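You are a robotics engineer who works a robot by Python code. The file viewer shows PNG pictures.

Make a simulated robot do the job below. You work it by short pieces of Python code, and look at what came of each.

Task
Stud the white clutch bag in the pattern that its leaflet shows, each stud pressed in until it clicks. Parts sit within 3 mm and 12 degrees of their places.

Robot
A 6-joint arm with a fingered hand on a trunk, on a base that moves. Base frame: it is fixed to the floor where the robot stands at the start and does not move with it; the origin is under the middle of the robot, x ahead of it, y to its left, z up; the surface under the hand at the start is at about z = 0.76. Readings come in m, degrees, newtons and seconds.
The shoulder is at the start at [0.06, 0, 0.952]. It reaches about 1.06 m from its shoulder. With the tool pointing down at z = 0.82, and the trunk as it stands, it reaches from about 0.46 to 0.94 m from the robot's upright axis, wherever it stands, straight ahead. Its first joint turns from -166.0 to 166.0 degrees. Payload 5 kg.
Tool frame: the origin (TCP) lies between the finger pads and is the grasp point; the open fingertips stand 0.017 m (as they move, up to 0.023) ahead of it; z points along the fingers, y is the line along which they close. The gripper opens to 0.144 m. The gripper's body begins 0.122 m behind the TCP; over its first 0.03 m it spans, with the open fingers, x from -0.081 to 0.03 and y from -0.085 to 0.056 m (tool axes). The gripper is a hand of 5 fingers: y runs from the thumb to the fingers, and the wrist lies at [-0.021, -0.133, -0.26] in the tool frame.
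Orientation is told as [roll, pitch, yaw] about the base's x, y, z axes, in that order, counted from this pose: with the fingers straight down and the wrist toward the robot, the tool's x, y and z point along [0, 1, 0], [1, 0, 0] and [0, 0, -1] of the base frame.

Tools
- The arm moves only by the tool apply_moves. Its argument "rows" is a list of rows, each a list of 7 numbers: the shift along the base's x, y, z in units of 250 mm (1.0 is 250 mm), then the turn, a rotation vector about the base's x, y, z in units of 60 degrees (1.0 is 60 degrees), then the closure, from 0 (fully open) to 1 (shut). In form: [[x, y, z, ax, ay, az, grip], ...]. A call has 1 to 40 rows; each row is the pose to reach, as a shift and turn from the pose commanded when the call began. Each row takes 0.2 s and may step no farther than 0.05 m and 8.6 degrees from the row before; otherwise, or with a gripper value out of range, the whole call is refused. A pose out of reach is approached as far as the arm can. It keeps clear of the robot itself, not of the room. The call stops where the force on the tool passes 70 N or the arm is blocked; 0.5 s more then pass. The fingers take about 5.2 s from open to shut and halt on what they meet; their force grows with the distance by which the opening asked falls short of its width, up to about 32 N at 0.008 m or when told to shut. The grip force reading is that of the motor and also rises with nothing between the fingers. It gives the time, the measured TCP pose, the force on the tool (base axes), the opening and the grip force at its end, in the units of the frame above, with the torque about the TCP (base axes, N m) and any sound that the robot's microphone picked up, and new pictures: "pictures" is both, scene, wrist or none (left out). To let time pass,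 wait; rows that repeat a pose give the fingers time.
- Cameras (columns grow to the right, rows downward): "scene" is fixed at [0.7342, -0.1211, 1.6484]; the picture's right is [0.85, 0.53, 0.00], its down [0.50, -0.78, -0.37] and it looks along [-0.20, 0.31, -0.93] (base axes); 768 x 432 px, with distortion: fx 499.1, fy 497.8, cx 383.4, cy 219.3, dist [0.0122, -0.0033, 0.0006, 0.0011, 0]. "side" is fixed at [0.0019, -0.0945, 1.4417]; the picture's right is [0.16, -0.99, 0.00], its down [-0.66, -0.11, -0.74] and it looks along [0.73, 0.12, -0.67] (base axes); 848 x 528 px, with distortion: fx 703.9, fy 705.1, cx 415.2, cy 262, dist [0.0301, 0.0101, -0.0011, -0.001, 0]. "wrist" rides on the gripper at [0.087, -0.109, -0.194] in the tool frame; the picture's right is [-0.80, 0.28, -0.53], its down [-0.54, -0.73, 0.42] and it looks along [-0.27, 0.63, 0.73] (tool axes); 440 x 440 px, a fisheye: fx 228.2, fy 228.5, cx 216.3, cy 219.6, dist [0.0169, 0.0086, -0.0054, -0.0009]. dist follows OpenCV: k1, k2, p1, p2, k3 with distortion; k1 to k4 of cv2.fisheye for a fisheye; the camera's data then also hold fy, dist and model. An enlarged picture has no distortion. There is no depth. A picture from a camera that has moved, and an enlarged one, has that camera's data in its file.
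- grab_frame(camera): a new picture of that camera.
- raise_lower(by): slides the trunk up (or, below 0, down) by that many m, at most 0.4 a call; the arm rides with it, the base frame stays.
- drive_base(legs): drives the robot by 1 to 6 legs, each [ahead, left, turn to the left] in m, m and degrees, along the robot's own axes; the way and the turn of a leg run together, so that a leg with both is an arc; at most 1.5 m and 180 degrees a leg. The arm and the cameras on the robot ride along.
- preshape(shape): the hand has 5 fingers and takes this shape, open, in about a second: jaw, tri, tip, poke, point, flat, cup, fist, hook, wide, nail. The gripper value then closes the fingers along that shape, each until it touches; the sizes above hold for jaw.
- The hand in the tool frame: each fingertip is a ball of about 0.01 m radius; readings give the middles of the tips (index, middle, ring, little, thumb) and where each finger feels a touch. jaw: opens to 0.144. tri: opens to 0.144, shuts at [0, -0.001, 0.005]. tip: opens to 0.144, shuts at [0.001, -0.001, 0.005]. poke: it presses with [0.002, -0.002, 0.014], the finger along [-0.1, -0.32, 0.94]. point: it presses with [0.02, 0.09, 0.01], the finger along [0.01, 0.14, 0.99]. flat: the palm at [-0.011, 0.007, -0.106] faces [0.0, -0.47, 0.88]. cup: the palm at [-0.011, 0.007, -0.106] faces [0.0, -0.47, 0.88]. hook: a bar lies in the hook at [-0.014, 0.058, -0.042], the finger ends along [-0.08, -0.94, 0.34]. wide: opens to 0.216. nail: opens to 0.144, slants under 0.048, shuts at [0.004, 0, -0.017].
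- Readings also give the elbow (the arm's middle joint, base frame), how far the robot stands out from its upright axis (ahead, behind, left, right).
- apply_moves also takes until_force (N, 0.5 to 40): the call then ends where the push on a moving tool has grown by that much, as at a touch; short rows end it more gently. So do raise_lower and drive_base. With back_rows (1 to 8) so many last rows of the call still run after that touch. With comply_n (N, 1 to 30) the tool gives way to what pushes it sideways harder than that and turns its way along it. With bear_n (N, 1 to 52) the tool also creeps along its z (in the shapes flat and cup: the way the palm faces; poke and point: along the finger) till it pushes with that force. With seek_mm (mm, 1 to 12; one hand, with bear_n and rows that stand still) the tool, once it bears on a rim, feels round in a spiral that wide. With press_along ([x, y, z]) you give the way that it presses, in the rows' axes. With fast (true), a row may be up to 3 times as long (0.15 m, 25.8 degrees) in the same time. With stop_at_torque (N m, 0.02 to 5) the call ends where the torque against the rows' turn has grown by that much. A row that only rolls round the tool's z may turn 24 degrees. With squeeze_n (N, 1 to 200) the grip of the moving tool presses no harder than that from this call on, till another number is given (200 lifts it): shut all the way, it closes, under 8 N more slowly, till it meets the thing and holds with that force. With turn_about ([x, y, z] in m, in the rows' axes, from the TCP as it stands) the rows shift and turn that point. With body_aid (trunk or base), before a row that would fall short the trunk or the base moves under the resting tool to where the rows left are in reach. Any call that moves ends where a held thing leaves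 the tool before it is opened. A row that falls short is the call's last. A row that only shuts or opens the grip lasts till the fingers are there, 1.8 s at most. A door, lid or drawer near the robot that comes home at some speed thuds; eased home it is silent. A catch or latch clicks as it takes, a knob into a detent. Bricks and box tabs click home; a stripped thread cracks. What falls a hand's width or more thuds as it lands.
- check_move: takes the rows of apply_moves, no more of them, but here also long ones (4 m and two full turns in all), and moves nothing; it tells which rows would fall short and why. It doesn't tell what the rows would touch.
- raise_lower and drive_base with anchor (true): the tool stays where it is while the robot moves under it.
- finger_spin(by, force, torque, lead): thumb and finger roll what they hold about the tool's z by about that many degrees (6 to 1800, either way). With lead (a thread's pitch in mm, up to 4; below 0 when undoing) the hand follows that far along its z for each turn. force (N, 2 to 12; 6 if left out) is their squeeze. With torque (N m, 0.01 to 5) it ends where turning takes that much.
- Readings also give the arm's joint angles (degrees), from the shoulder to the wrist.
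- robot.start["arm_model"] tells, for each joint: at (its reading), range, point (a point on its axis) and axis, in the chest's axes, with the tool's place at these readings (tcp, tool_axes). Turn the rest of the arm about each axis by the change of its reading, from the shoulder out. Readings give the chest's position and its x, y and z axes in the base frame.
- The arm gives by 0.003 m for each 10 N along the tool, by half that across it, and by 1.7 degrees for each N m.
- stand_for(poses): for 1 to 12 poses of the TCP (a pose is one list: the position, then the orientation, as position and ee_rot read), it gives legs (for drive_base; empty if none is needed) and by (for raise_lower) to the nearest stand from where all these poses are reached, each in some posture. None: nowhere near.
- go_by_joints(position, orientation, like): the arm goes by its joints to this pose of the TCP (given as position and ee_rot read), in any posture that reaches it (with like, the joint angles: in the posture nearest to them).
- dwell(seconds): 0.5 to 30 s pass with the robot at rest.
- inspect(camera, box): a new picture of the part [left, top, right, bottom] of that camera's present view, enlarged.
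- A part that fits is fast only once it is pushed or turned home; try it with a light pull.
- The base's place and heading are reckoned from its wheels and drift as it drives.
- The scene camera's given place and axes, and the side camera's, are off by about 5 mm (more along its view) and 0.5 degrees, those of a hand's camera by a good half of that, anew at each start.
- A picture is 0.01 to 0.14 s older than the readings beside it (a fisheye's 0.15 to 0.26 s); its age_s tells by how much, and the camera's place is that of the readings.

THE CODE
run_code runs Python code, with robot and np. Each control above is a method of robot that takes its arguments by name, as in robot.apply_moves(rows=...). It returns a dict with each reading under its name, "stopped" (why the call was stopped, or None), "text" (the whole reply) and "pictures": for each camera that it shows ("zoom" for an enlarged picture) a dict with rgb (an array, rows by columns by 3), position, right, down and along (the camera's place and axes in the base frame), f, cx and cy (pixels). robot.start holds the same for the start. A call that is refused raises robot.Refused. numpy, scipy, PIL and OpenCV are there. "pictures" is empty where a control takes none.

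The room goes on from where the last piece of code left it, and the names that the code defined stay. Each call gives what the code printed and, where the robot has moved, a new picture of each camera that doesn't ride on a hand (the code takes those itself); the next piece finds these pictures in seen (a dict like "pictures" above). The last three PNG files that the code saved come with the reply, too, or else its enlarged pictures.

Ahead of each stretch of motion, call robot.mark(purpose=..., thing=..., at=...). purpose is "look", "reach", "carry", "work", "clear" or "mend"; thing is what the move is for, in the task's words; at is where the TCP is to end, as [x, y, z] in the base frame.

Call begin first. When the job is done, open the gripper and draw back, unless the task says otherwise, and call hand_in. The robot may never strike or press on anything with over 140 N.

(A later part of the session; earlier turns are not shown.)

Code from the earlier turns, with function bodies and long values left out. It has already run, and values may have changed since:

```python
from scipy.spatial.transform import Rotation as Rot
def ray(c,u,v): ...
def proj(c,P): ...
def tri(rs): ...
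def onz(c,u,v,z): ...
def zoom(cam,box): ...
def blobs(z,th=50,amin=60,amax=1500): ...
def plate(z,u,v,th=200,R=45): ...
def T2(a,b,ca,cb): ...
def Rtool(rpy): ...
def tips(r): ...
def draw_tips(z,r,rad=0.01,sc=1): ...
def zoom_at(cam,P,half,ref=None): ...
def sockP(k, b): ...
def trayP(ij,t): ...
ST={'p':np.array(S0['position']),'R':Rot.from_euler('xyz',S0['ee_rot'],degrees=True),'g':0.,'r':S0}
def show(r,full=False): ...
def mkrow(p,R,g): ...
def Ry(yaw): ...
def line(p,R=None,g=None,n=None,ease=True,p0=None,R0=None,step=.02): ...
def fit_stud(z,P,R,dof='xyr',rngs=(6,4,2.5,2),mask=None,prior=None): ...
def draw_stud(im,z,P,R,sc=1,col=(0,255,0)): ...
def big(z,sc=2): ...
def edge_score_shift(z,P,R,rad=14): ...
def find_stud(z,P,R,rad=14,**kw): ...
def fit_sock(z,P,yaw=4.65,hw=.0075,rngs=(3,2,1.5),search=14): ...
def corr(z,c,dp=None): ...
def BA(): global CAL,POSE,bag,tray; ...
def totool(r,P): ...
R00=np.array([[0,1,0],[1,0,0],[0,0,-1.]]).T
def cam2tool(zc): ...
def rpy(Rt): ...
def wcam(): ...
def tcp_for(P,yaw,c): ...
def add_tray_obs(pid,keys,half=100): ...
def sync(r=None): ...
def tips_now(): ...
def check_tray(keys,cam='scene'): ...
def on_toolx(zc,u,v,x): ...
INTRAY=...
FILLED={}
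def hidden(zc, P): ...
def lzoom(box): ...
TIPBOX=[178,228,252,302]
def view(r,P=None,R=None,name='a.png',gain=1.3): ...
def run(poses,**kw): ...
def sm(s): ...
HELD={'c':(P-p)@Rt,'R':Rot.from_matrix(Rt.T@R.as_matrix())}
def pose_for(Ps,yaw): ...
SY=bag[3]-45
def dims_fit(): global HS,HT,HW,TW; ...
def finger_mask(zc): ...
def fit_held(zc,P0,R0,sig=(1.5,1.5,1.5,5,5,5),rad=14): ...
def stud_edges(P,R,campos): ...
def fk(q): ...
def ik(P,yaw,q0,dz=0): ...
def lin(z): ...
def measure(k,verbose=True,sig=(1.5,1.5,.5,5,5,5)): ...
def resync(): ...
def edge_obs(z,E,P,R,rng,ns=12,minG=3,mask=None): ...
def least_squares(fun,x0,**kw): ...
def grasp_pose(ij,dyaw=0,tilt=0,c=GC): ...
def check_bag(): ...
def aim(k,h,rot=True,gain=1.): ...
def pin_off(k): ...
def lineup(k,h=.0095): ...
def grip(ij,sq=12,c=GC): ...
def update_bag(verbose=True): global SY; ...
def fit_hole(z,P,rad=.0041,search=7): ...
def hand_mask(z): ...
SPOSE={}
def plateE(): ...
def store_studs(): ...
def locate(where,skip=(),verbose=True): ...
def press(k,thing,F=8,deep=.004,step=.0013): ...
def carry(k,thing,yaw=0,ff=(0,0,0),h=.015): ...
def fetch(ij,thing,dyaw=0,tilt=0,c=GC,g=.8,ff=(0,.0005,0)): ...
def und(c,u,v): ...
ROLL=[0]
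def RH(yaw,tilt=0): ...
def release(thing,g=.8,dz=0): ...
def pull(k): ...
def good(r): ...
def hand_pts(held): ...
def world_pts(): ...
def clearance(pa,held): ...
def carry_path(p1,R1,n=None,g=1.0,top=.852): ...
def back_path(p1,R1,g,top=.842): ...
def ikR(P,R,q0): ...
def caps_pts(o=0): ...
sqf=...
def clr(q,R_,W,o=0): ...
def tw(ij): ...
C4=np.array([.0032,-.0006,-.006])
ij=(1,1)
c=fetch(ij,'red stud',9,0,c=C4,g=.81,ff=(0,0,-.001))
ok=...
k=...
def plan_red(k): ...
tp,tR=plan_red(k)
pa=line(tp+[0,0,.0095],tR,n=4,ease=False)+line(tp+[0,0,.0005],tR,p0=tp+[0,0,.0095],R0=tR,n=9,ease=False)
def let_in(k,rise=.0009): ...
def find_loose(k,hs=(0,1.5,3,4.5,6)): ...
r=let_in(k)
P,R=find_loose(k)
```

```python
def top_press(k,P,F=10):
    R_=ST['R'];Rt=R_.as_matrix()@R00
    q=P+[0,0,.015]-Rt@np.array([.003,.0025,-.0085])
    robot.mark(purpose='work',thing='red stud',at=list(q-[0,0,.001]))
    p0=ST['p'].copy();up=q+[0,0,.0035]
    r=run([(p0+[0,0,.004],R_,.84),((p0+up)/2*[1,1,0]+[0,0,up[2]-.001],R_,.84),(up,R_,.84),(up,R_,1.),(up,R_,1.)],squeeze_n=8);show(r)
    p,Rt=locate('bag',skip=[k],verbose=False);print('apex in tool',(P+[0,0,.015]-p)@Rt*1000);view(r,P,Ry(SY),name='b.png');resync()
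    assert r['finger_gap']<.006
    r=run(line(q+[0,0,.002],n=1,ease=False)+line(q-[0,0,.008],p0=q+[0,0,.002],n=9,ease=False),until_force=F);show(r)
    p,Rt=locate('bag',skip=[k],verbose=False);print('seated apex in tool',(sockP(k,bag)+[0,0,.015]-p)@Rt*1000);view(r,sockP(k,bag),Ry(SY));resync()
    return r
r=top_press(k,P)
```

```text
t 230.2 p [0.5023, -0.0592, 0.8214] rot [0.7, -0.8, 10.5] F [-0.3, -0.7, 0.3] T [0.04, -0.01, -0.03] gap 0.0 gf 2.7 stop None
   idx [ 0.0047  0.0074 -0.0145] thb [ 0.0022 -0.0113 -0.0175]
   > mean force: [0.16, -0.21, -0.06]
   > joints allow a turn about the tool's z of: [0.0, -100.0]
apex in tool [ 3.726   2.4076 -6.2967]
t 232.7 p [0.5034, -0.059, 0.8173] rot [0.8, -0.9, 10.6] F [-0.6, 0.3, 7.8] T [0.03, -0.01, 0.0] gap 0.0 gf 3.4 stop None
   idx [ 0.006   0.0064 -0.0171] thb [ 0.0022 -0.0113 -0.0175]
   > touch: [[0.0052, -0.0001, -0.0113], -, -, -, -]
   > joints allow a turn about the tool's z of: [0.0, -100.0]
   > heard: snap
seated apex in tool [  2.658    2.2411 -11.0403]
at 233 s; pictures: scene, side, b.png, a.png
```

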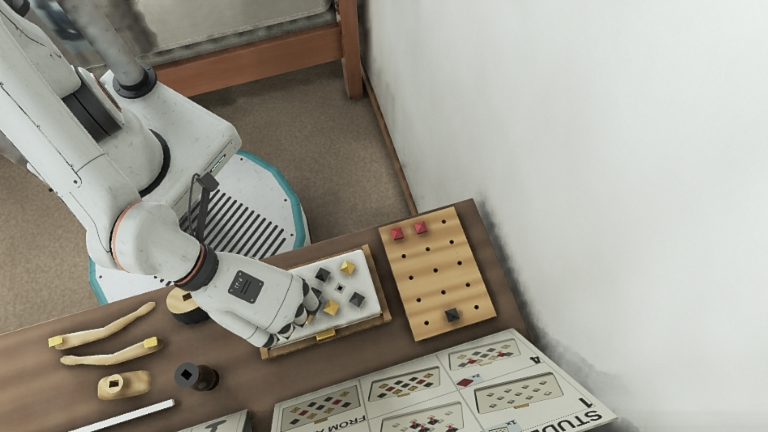

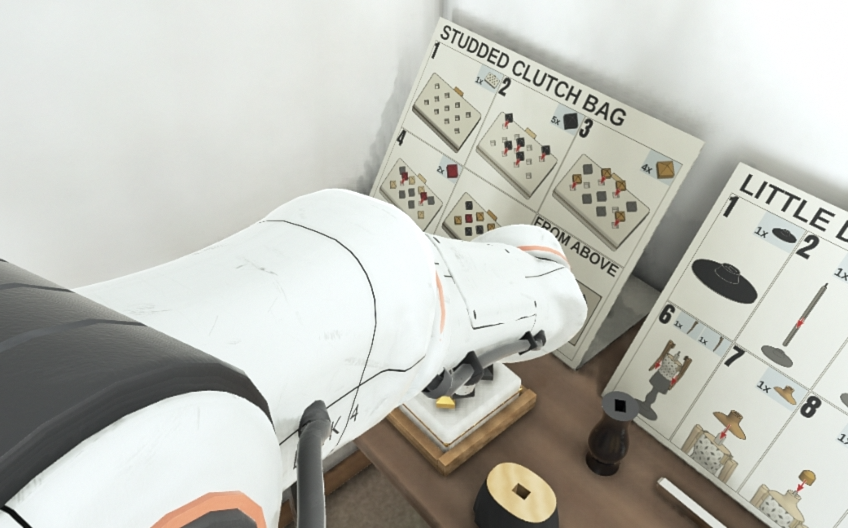

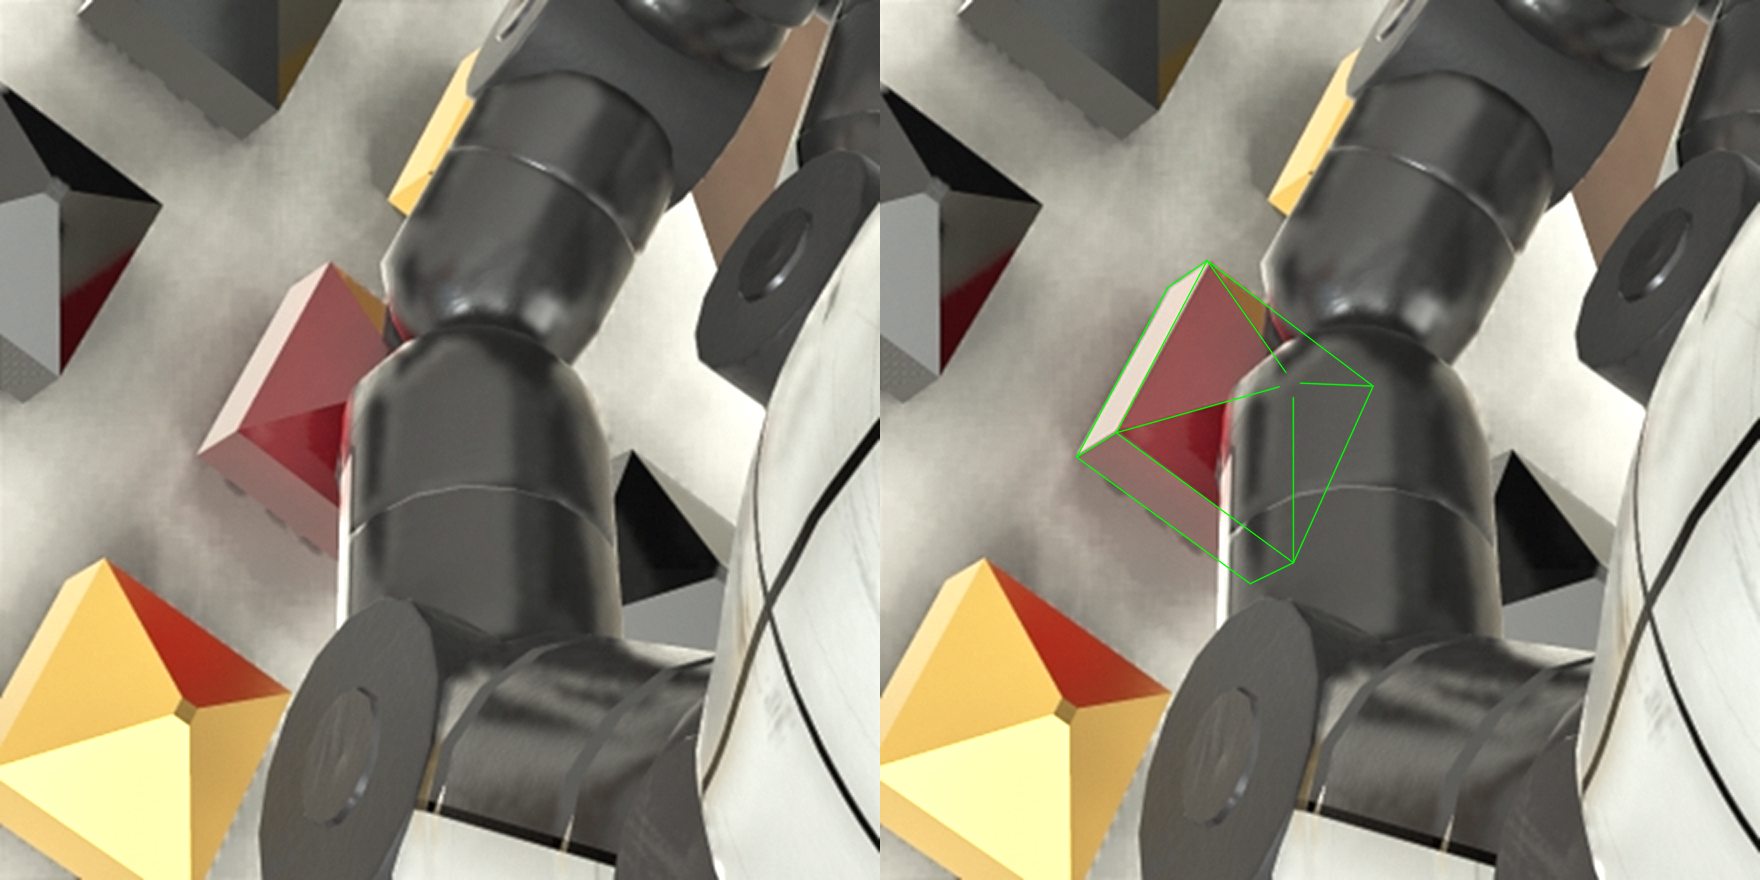

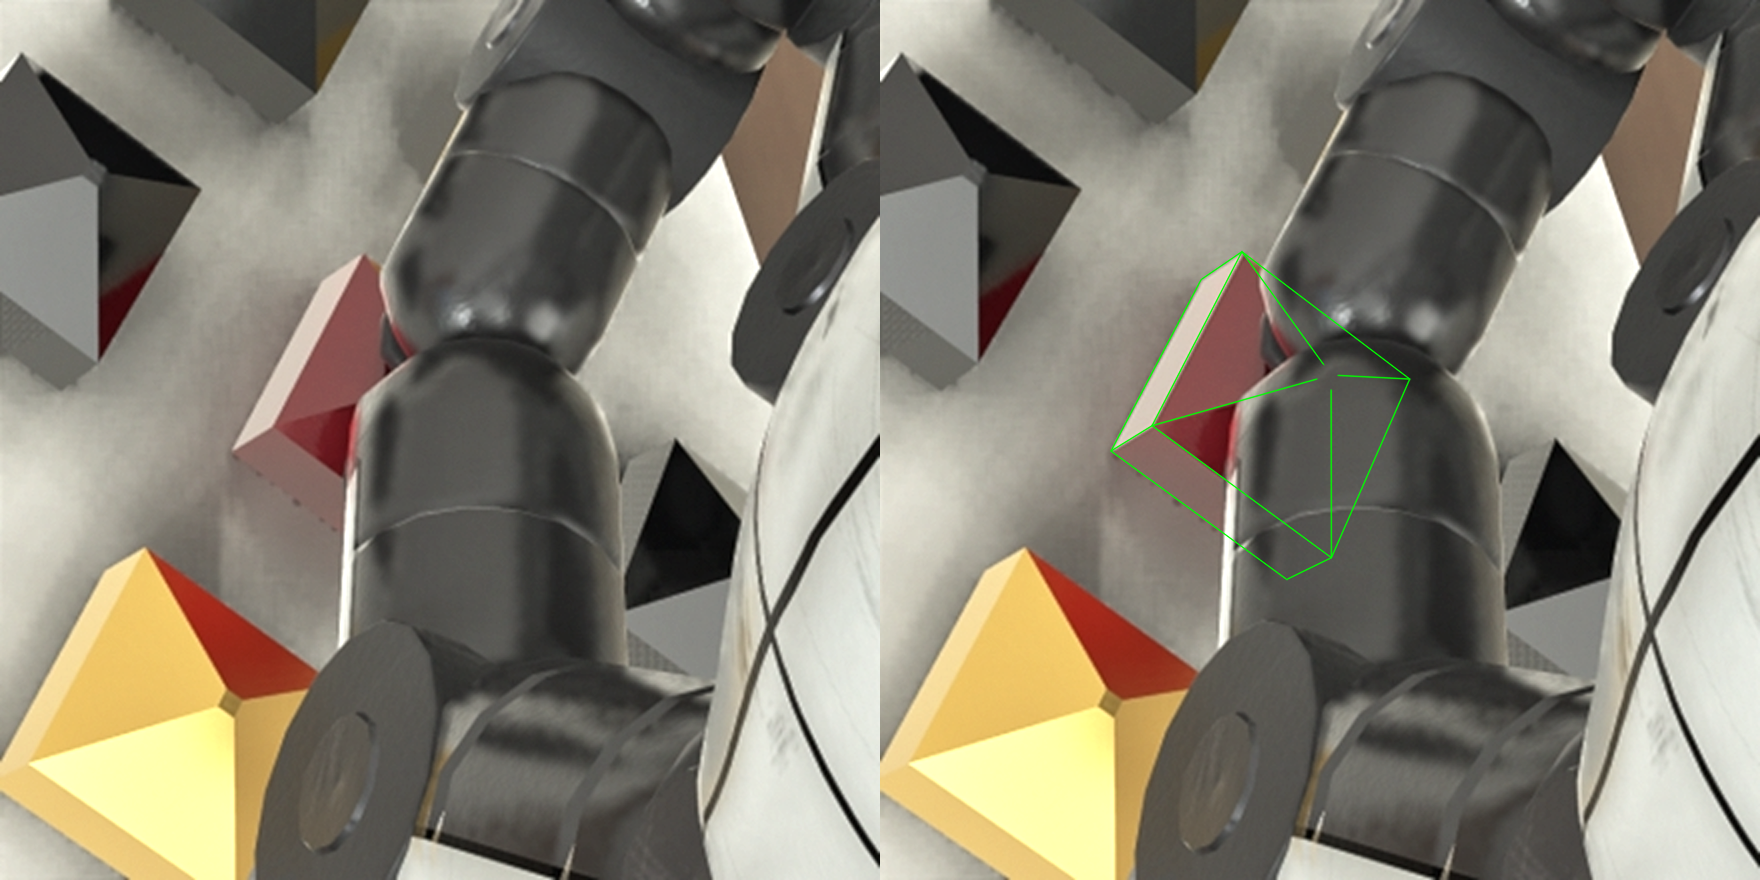

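```python
FILLED[k]='red'
check_tray(list(INTRAY))
z=lin(corr(zoom('scene',[370,200,510,345]),CAL['scene']));TOFF={}
for kk in INTRAY: TOFF[kk]=find_stud(z,trayP(kk,tray),Ry(tray[3]),rad=8)[0]-trayP(kk,tray)
trayP0=trayP
def trayP(ij,t): return trayP0(ij,t)+(TOFF[ij] if ij in INTRAY else 0)
p0=ST['p']-[0,0,.0024];ST['p']=p0.copy()
robot.mark(purpose='clear',thing='red stud',at=list(p0+[0,0,.016]))
r=run([(p0+[0,0,.004],ST['R'],1.),(p0+[0,0,.010],ST['R'],1.),(p0+[0,0,.016],ST['R'],1.)])
C4=np.array([.003,-.0006,-.007])
ij=(1,0);gp,gR=grasp_pose(ij,-80,2.5,C4);print(robot.check_move(rows=[mkrow(gp+[0,0,.06],gR,1),mkrow(gp,gR,1)])['text'].split('\nfingertips')[0])
c=fetch(ij,'red stud',-80,2.5,c=C4,g=.81,ff=(-.001,0,-.001));ok=False
if c is not None and np.abs(c-C4).max()<.0028: ok=grip(ij,c=C4);print(ok)
else: view(ST['r'],trayP(ij,tray),Ry(tray[3]))
```

```text
tray (0, 0) [-0.4  1.9  0. ] 48.7 0.1 83
tray (1, 0) [-0.1  0.   0. ] 49.5 0.08 72
tray (1, 4) [ 0.7 -0.8  0. ] 50.0 0.09 63
every row is in reach
back clearance 0.92 [20. 25. 24. 29. 27. 29. 38. 44. 59. 50. 48. 38. 27. 16.]
locate 5 [] res 0.17 0.22 dp [ 1.58  1.18 -0.79  0.03 -0.   -0.15  0.    0.  ] tool [0.6163 0.1894 0.7804] [  0.06  -2.28 -30.31] cmd-act [-1.4 -1.6  1.7]
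t 239.9 p [0.6142, 0.1851, 0.7703] rot [-0.3, -2.2, -30.5] F [0.4, 0.9, 0.2] T [0.01, 0.0, -0.01] gap 0.0301 gf 0.1 stop None
   idx [ 0.0026  0.0243 -0.016 ] thb [ 0.0028 -0.0253 -0.0182]
   > joints allow a turn about the tool's z of: [170.0, -40.0]
locate 5 [] res 0.09 0.37 dp [ 0.94  1.01  1.61 -0.02 -0.06 -0.11  0.    0.  ] tool [0.615  0.1867 0.7712] [  0.01  -2.17 -30.32] cmd-act [ 0.9  1.1 -2.1]
stud in tool [ 4.3623 -0.5126 -4.9074]
bag 16 shift [-0.   -0.   -0.01] res mm 0.03 0.15 [ 0.5332 -0.0214  0.8123 49.3733]
t 242.2 p [0.6162, 0.1861, 0.7688] rot [-0.3, -2.2, -30.5] F [0.5, 0.3, 1.1] T [-0.03, 0.0, -0.02] gap 0.014 gf 12.0 stop None
   idx [ 0.0039  0.0167 -0.016 ] thb [ 0.0038 -0.0202 -0.0173]
   > mean force: [-0.13, 0.19, 1.04]
   > touch: [[0.0031, 0.0084, -0.0128], -, -, -, [-0.001, -0.0113, -0.0101]]
   > joints allow a turn about the tool's z of: [170.0, -40.0]
locate 5 [] res 0.06 0.24 dp [ 0.4  -0.1  -1.56  0.03  0.02 -0.04  0.    0.  ] tool [0.6165 0.1874 0.7683] [  0.02  -2.22 -30.35] cmd-act [-0.7  0.4  1. ]
gripped [ 3.7272 -0.3172 -8.5928] rpy [  0.2  -2.9 -33.6] 0.06 110 rel [1.2 0.  0.8]
True
at 242 s; pictures: scene, side, a.png
```

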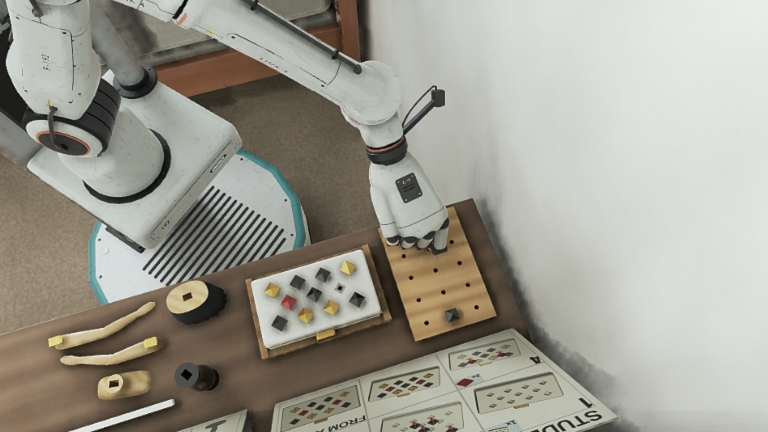

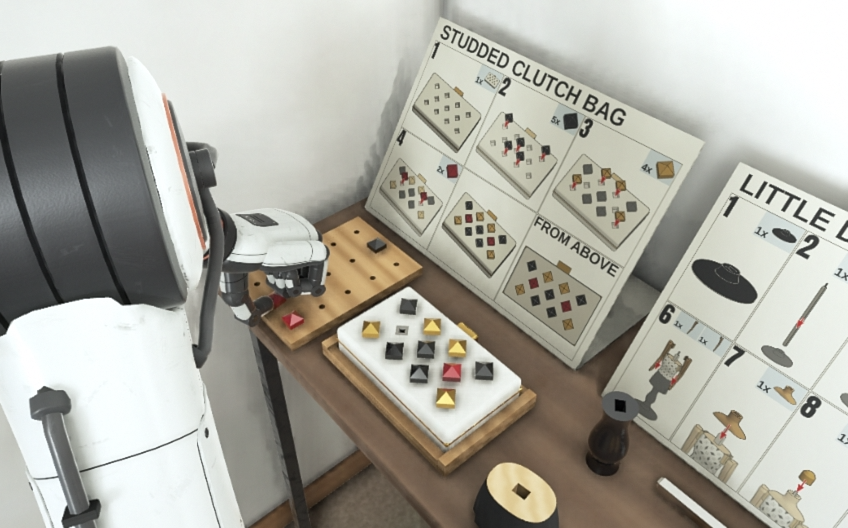

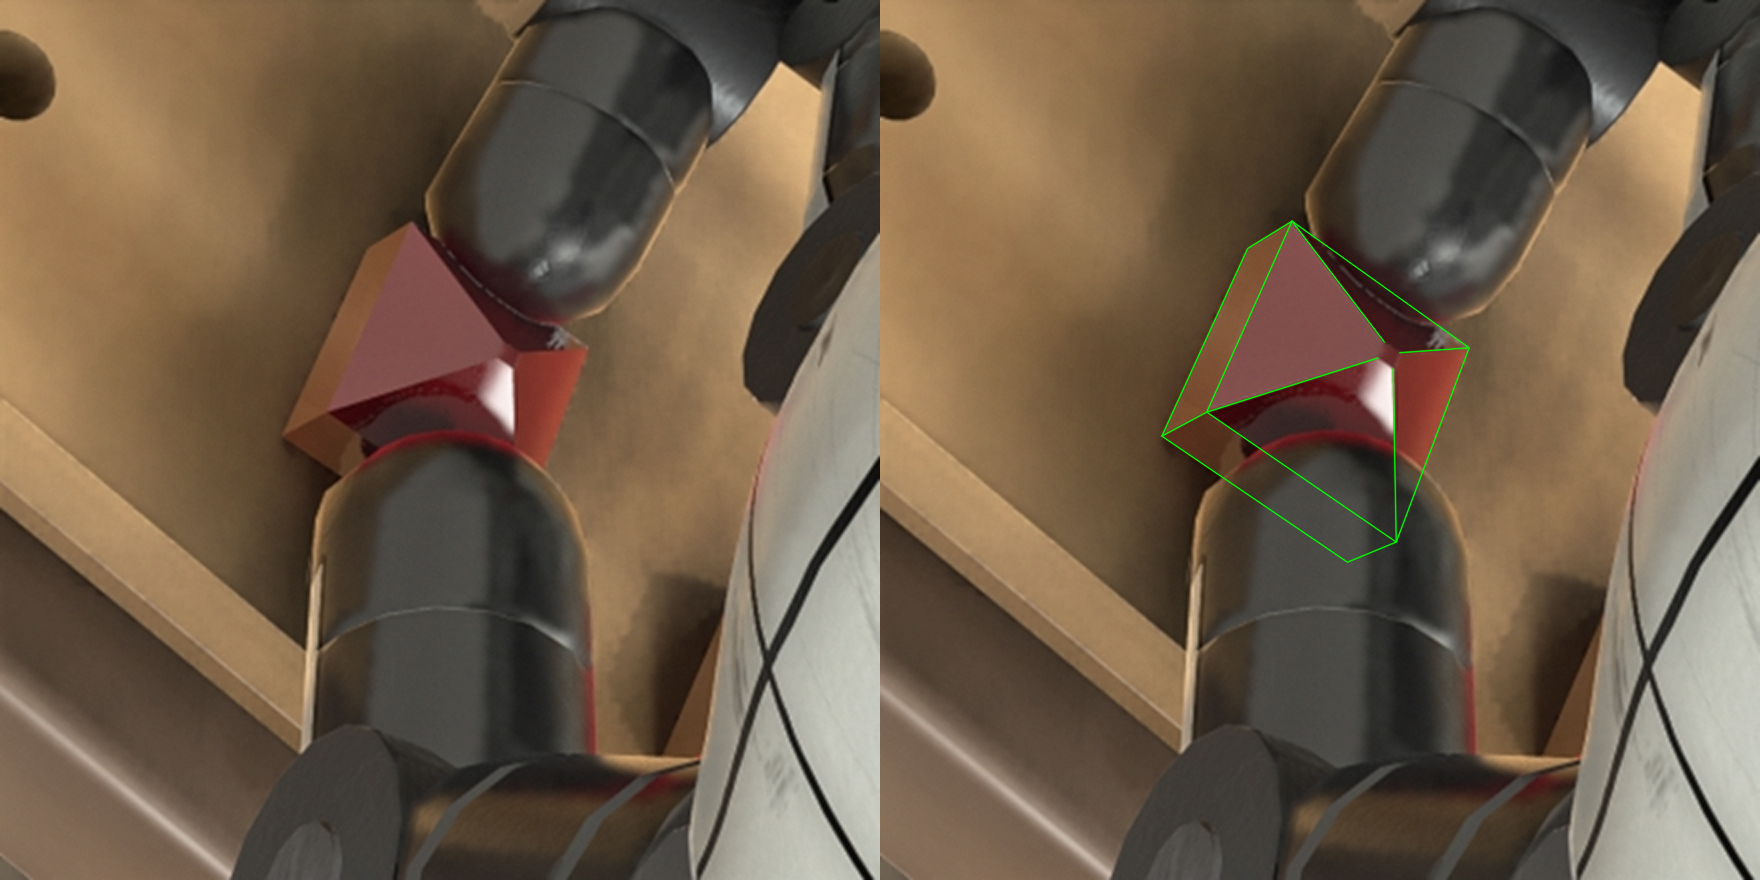

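```python
q=ST['p']+[0,0,.0017]
robot.mark(purpose='mend',thing='red stud',at=list(q))
r=run([(ST['p'],ST['R'],.84),(q,ST['R'],.84)]+[(q,ST['R'],1.)]*3,squeeze_n=12);show(r)
p,Rt=locate('tray',skip=[ij]);zc=lin(lzoom(TIPBOX))
P,R,e,n,C=fit_held(zc,trayP(ij,tray),Ry(-32),sig=(1.5,1.5,.7,5,5,10))
HELD.update(c=(P-p)@Rt,R=Rot.from_matrix(Rt.T@R.as_matrix()));resync()
print('gripped',HELD['c']*1000,np.round(R.as_euler('xyz',degrees=True),1),round(e,2),n);view(r,P,R,name='b.png')
if e<.2 and n>70 and .009<r['finger_gap']<.019 and -.0078<HELD['c'][2]<-.005:
    del INTRAY[ij];k='M0';r=carry(k,'red stud',0,ff=(.001,0,0),h=.016);print(r['joint angles'])
    tp,tR=plan_red(k)
```

```text
t 245.1 p [0.6148, 0.1861, 0.7699] rot [-0.3, -2.2, -30.5] F [0.0, 0.3, 0.3] T [-0.02, 0.03, 0.01] gap 0.0142 gf 11.7 stop None
   idx [ 0.0039  0.0167 -0.016 ] thb [ 0.0038 -0.0202 -0.0173]
   > mean force: [-0.26, -0.06, 1.01]
   > touch: [[-0.0006, 0.0094, -0.0091], -, -, -, [-0.0013, -0.0113, -0.0083]]
   > joints allow a turn about the tool's z of: [170.0, -40.0]
locate 5 [] res 0.09 0.28 dp [ 0.37  0.65 -0.92  0.02  0.01 -0.1   0.    0.  ] tool [0.616  0.1876 0.7696] [ -0.03  -2.25 -30.34] cmd-act [ 0.5 -0.3  0.4]
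gripped [ 3.4765 -0.4629 -6.7297] [ -0.1  -0.3 -30.7] 0.05 112
carry clearance 0 [48. 55. 59. 65. 50. 39. 30. 28. 31. 26.]
t 248.9 p [0.5624, 0.0073, 0.8221] rot [-0.3, -2.2, 4.6] F [0.5, 0.2, 0.1] T [0.01, -0.02, -0.02] gap 0.0138 gf 12.0 stop None
   idx [ 0.0039  0.0167 -0.016 ] thb [ 0.0038 -0.0202 -0.0173]
   > touch: [[-0.0007, 0.0081, -0.0084], -, -, -, [-0.0009, -0.0126, -0.0076]]
   > joints allow a turn about the tool's z of: [0.0, 0.0]
locate 11 ['N0', 'F1', 'N1', 'N2', 'F3', 'M0', 'M2', 'F0', 'N3'] res mm [0.03 0.09] x [ 2.16  0.    0.45 -0.16  0.27  0.    0.12 -0.04  0.04] tool [0.5626 0.0075 0.8231] [-0.25 -1.9   4.48] cmd-act [ 1.2  1.1 -1.4]
held [ 3.4217 -0.5295 -6.511 ] rpy [-1.6 -0.5  4. ] 0.06 120 rel mm [-0.26 -1.12 17.2 ]
[4.0, -3.3, 0.0, 132.7, 20.2, 14.7, -33.8]
[(-7.0, 9.75), (-6.0, 9.25), (-5.0, 8.5), (-4.0, 7.75), (-3.0, 7.25), (-2.0, 6.5), (-1.0, 5.75), (0.0, 5.0), (1.0, 5.75), (2.0, 6.25), (3.0, 6.75), (4.0, 7.5), (5.0, 8.0), (6.0, 8.75), (7.0, 9.25)]
lean 0.0 touch at 5.0
at 249 s; pictures: scene, side, b.png, a.png
```

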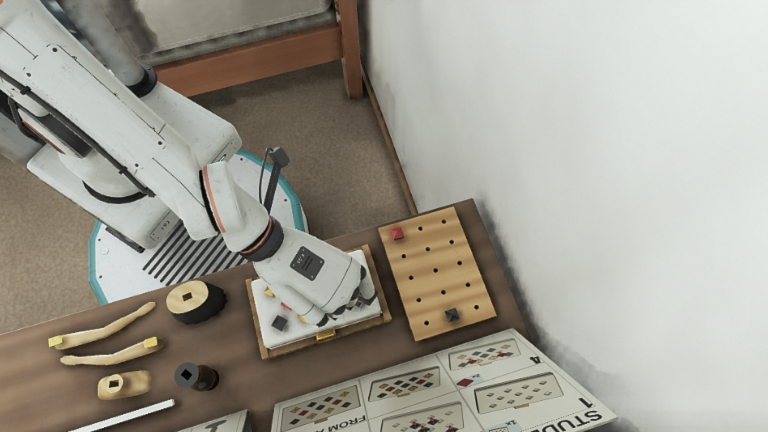

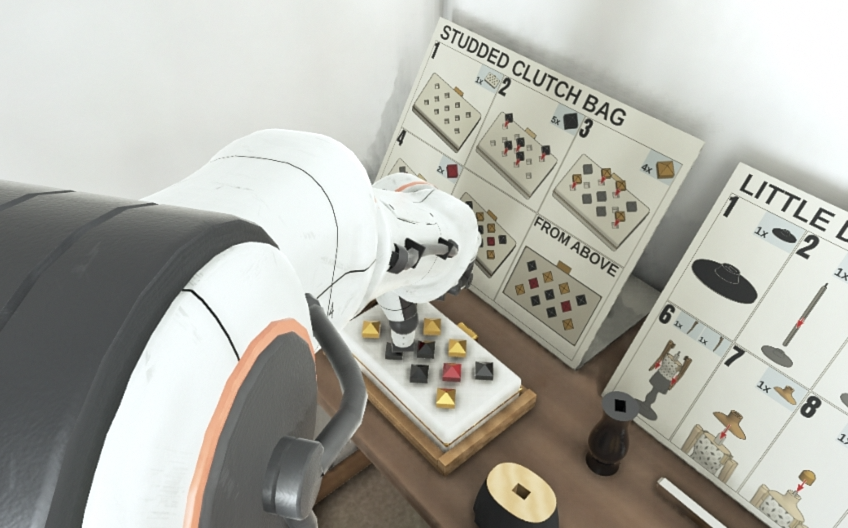

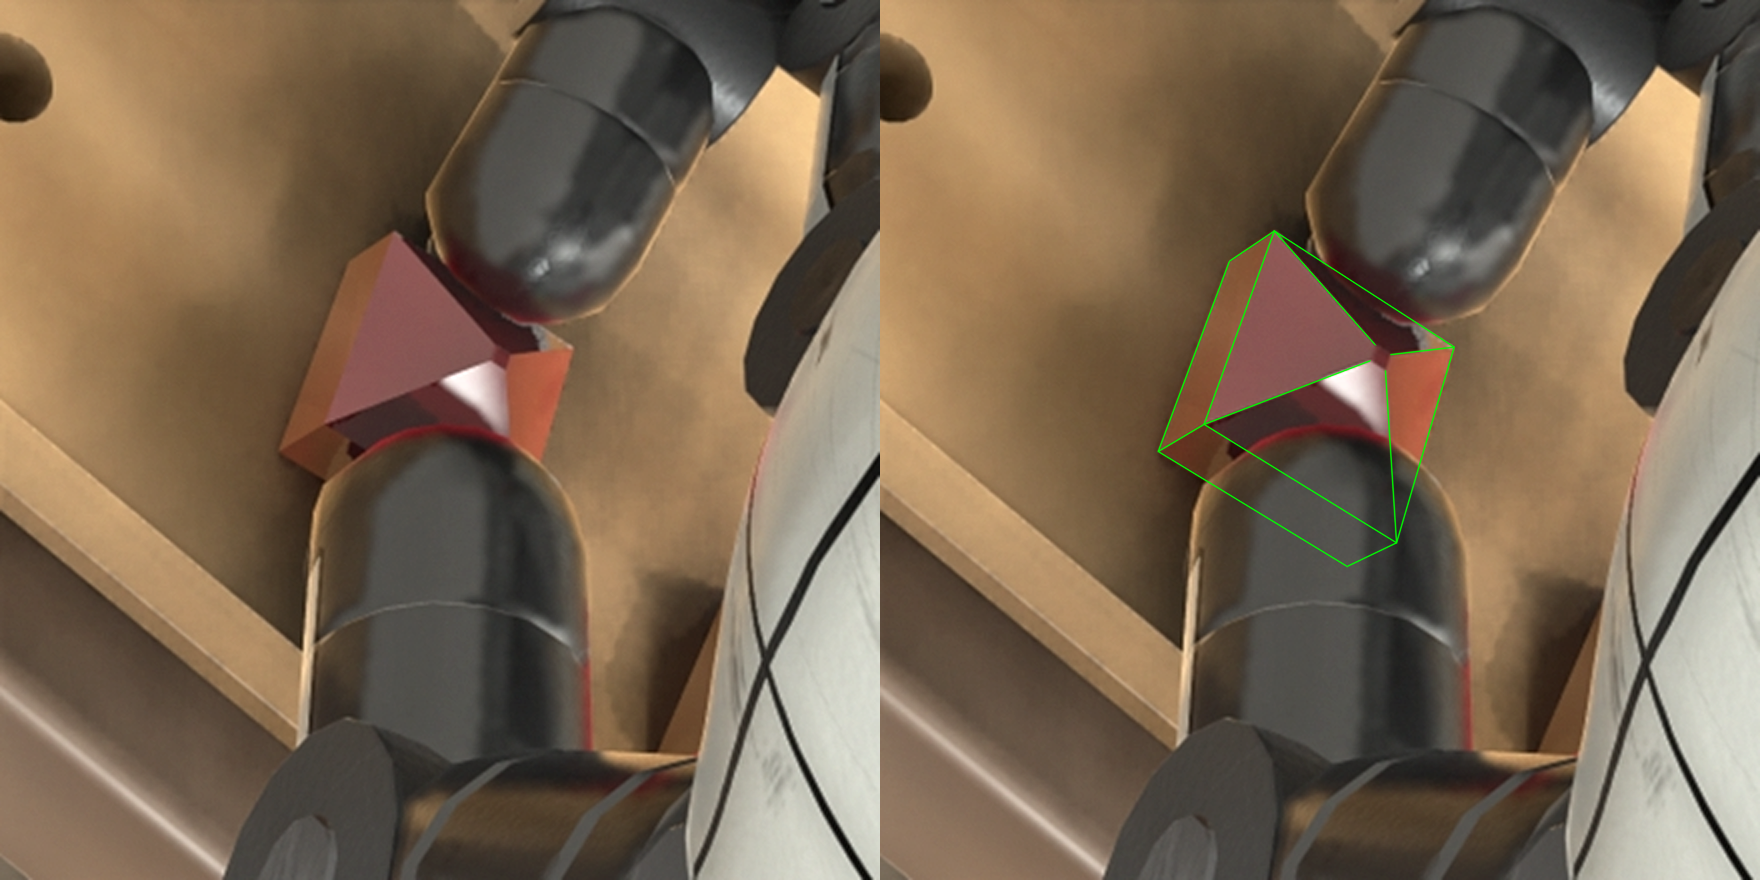

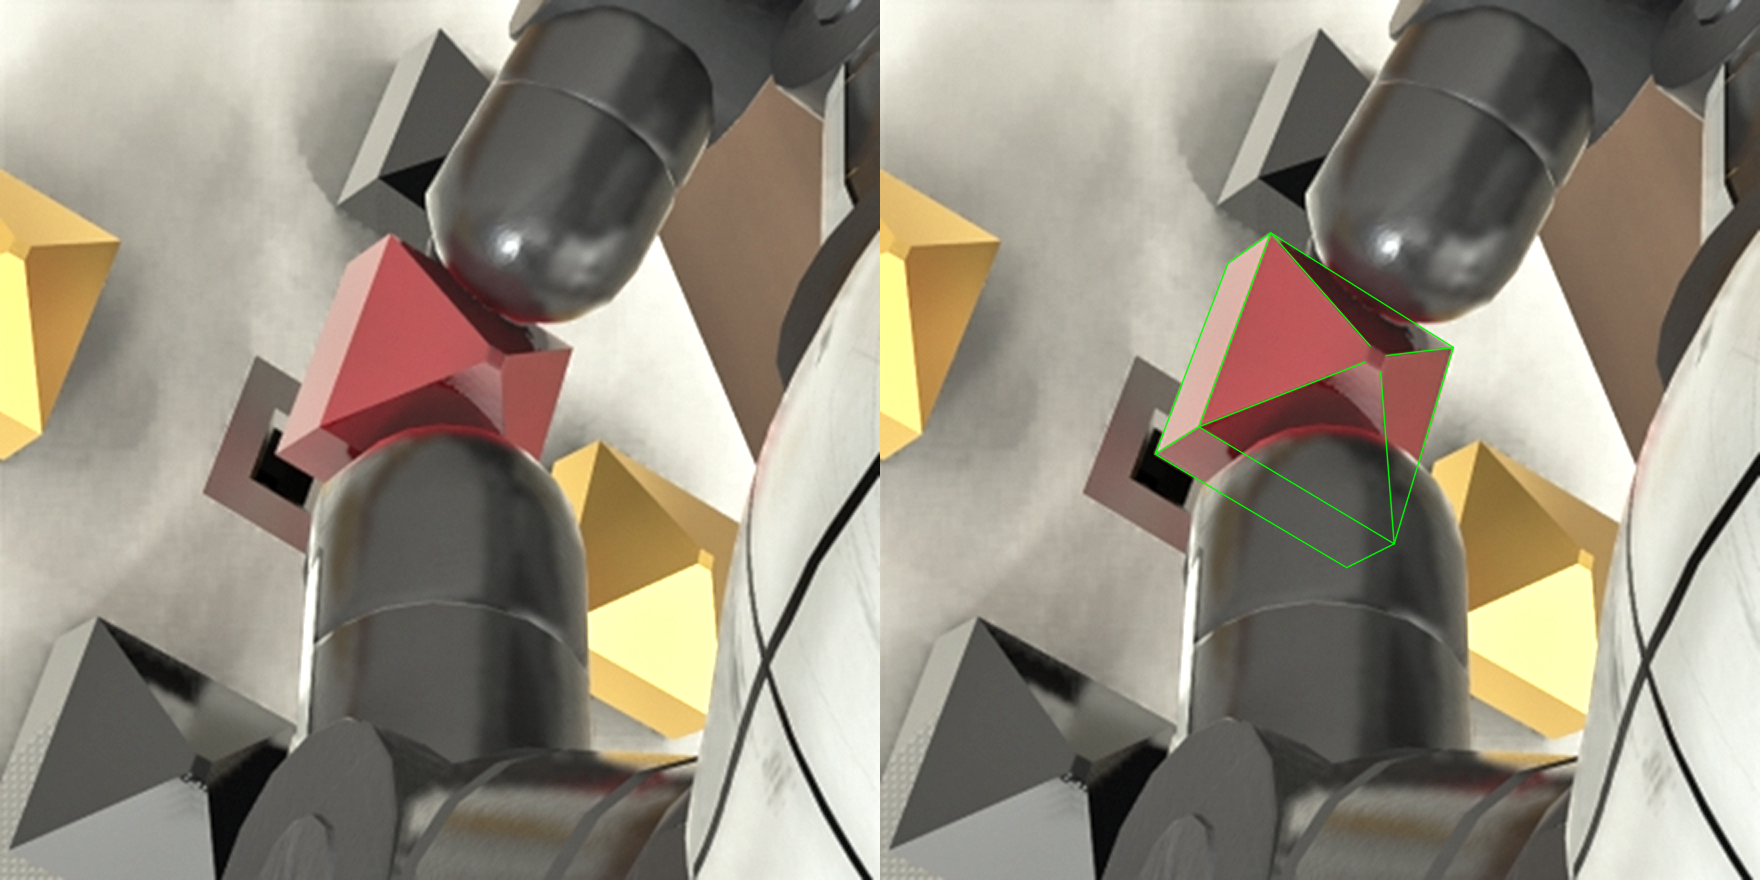

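```python
tR=Ry(SY+1.5)*Rot.from_euler('y',-.6,degrees=True)*Ry(-SY)*tR
tp=sockP(k,bag)-[0,0,.006]-tR.as_matrix()@R00@(HELD['c']+HELD['R'].apply([0,0,-.006]))
robot.mark(purpose='work',thing='red stud',at=list(tp+[0,0,.005]))
pa=line(tp+[0,0,.0095],tR,n=3,ease=False)+line(tp+[0,0,.0025],tR,p0=tp+[0,0,.0095],R0=tR,n=7,ease=False)
r=run(pa,until_force=4);show(r)
P,R=measure(k,sig=(1.5,1.5,1.5,6,6,6));view(r,P,R);resync();print(pin_off(k))
if np.linalg.norm(pin_off(k))<1.3 and (P-sockP(k,bag))[2]<.0068:
    r=let_in(k);P,R=find_loose(k)
```

```text
t 251.2 p [0.5622, 0.0082, 0.8126] rot [1.5, -2.2, 8.1] F [0.7, 0.6, 1.8] T [0.03, -0.06, 0.0] gap 0.013 gf 12.7 stop stopped in row 9: the force on the tool changed by as much as was asked; the commanded pose now lies on the row's line, as far along as the tool got
   idx [ 0.0043  0.0164 -0.0153] thb [ 0.0033 -0.0185 -0.018 ]
   > touch: [[-0.0006, 0.0121, -0.0093], -, -, -, [-0.0012, -0.01, -0.009]]
   > joints allow a turn about the tool's z of: [0.0, 0.0]
   > stopped in row 9: the force on the tool changed by as much as was asked; the commanded pose now lies on the row's line, as far along as the tool got
locate 9 ['F1', 'N1', 'N2', 'F3', 'N3', 'M2', 'N0'] res mm [0.03 0.1 ] x [ 0.79  1.11 -0.16 -0.08 -0.02  0.03  0.49 -0.1   0.15] tool [0.5626 0.0095 0.8113] [ 1.52 -2.2   8.1 ] cmd-act [ 0.4 -0.6  1.3]
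held [ 3.0266 -0.3022 -6.1067] rpy [-0.8  2.7  8.4] 0.05 117 rel mm [-0.21  0.27  5.17]
[-0.479   0.1427]
t 252.8 p [0.5627, 0.008, 0.8128] rot [1.5, -2.2, 8.1] F [-1.0, 0.4, 1.2] T [-0.01, -0.05, 0.02] gap 0.0219 gf 0.0 stop None
   idx [ 0.004   0.021  -0.0159] thb [ 0.0022 -0.0234 -0.018 ]
   > touch: [[-0.0002, 0.0331, -0.0109], -, -, -, -]
   > joints allow a turn about the tool's z of: [0.0, 0.0]
locate 9 ['N0', 'F1', 'N1', 'N2', 'M2', 'F3', 'N3'] res mm [0.03 0.09] x [ 0.14  0.4  -0.1  -0.04  0.05  0.02  0.48 -0.08  0.05] tool [0.563  0.0092 0.8124] [ 1.5  -2.23  8.15] cmd-act [-0.1  0.2  0.2]
loose [-0.17 -0.07  1.3 ] [ 0.2  0.4 11.1] 0.06 139
at 253 s; pictures: scene, side, a.png
```

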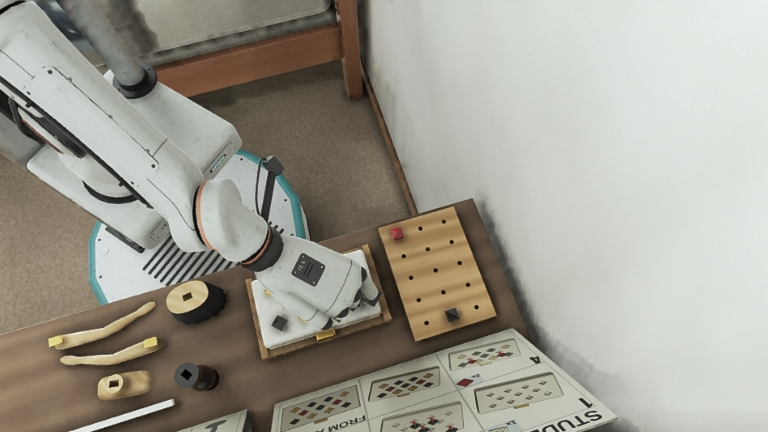

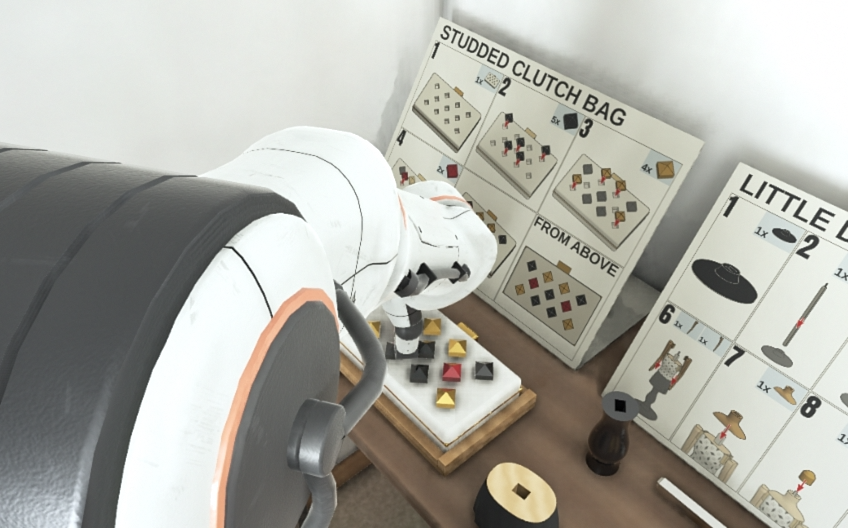

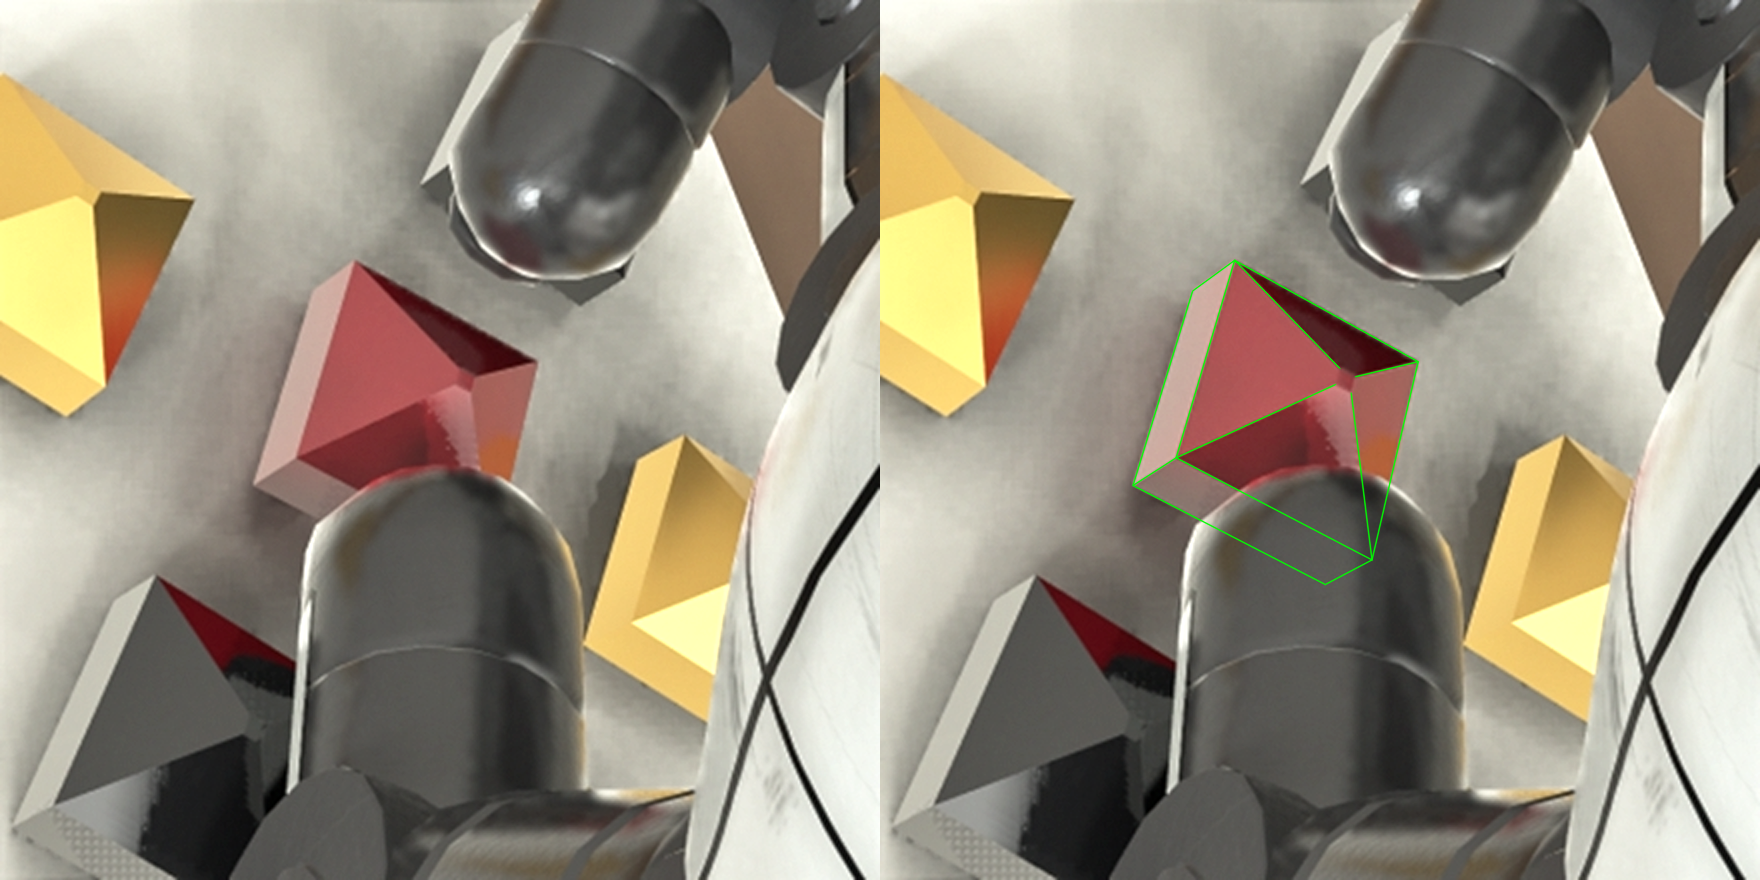

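```python
print({kk:(np.round(v[0]*1000,1).tolist(),round(float(v[1]),1)) for kk,v in SPOSE.items()},SY)
```

```text
{'F0': ([-0.0, 0.0, 0.0], -2.2), 'M1': ([-0.1, -0.0, 0.0], 0.1), 'N1': ([-0.0, 0.0, 0.0], 1.1), 'N2': ([-0.0, -0.0, 0.0], -0.3), 'F3': ([-0.1, 0.0, 0.0], 0.6), 'F1': ([-0.0, -0.0, 0.0], 1.7), 'N0': ([-0.0, 0.0, 0.0], 1.3), 'F2': ([-0.1, -0.0, 0.0], -0.6), 'N3': ([-0.1, -0.0, 0.0], -0.1), 'M2': ([-0.1, -0.0, 0.0], -0.3)} 4.373274248755912
at 253 s; pictures: none, as the robot has not moved
```

```python
R_=ST['R'];Rt=R_.as_matrix()@R00
q=P+[0,0,.015]-Rt@np.array([.003,.0025,-.0085])
robot.mark(purpose='work',thing='red stud',at=list(q-[0,0,.001]))
p0=ST['p'].copy();up=q+[0,0,.0035]
r=run([(p0+[0,0,.004],R_,.84),((p0+up)/2*[1,1,0]+[0,0,up[2]-.001],R_,.84),(up,R_,.84),(up,R_,1.)],squeeze_n=8);show(r)
assert r['finger_gap']<.006
r=run(line(q+[0,0,.001],n=2,ease=False)+line(q-[0,0,.008],Ry(-4)*R_,p0=q+[0,0,.001],n=8,ease=False),until_force=10);show(r)
p,Rt=locate('bag',skip=[k],verbose=False);view(r,sockP(k,bag),Ry(SY));resync()
```

```text
t 256.1 p [0.5604, 0.0058, 0.8229] rot [1.4, -2.1, 8.1] F [0.5, -0.5, -0.1] T [0.02, -0.03, -0.01] gap 0.0 gf 3.4 stop None
   idx [ 0.0052  0.0062 -0.0157] thb [ 0.0038 -0.0112 -0.0178]
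   > joints allow a turn about the tool's z of: [0.0, 0.0]
t 259.0 p [0.5623, 0.0069, 0.818] rot [1.4, -2.6, 4.3] F [0.8, 1.4, 3.4] T [-0.01, -0.01, -0.02] gap 0.0 gf 7.7 stop stopped in row 10: the force on the tool changed by as much as was asked; the commanded pose now lies on the row's line, as far along as the tool got
   idx [ 0.0062  0.0061 -0.0167] thb [ 0.0034 -0.0096 -0.0191]
   > joints allow a turn about the tool's z of: [0.0, 0.0]
   > heard: snap
   > stopped in row 10: the force on the tool changed by as much as was asked; the commanded pose now lies on the row's line, as far along as the tool got
at 259 s; pictures: scene, side, a.png
```

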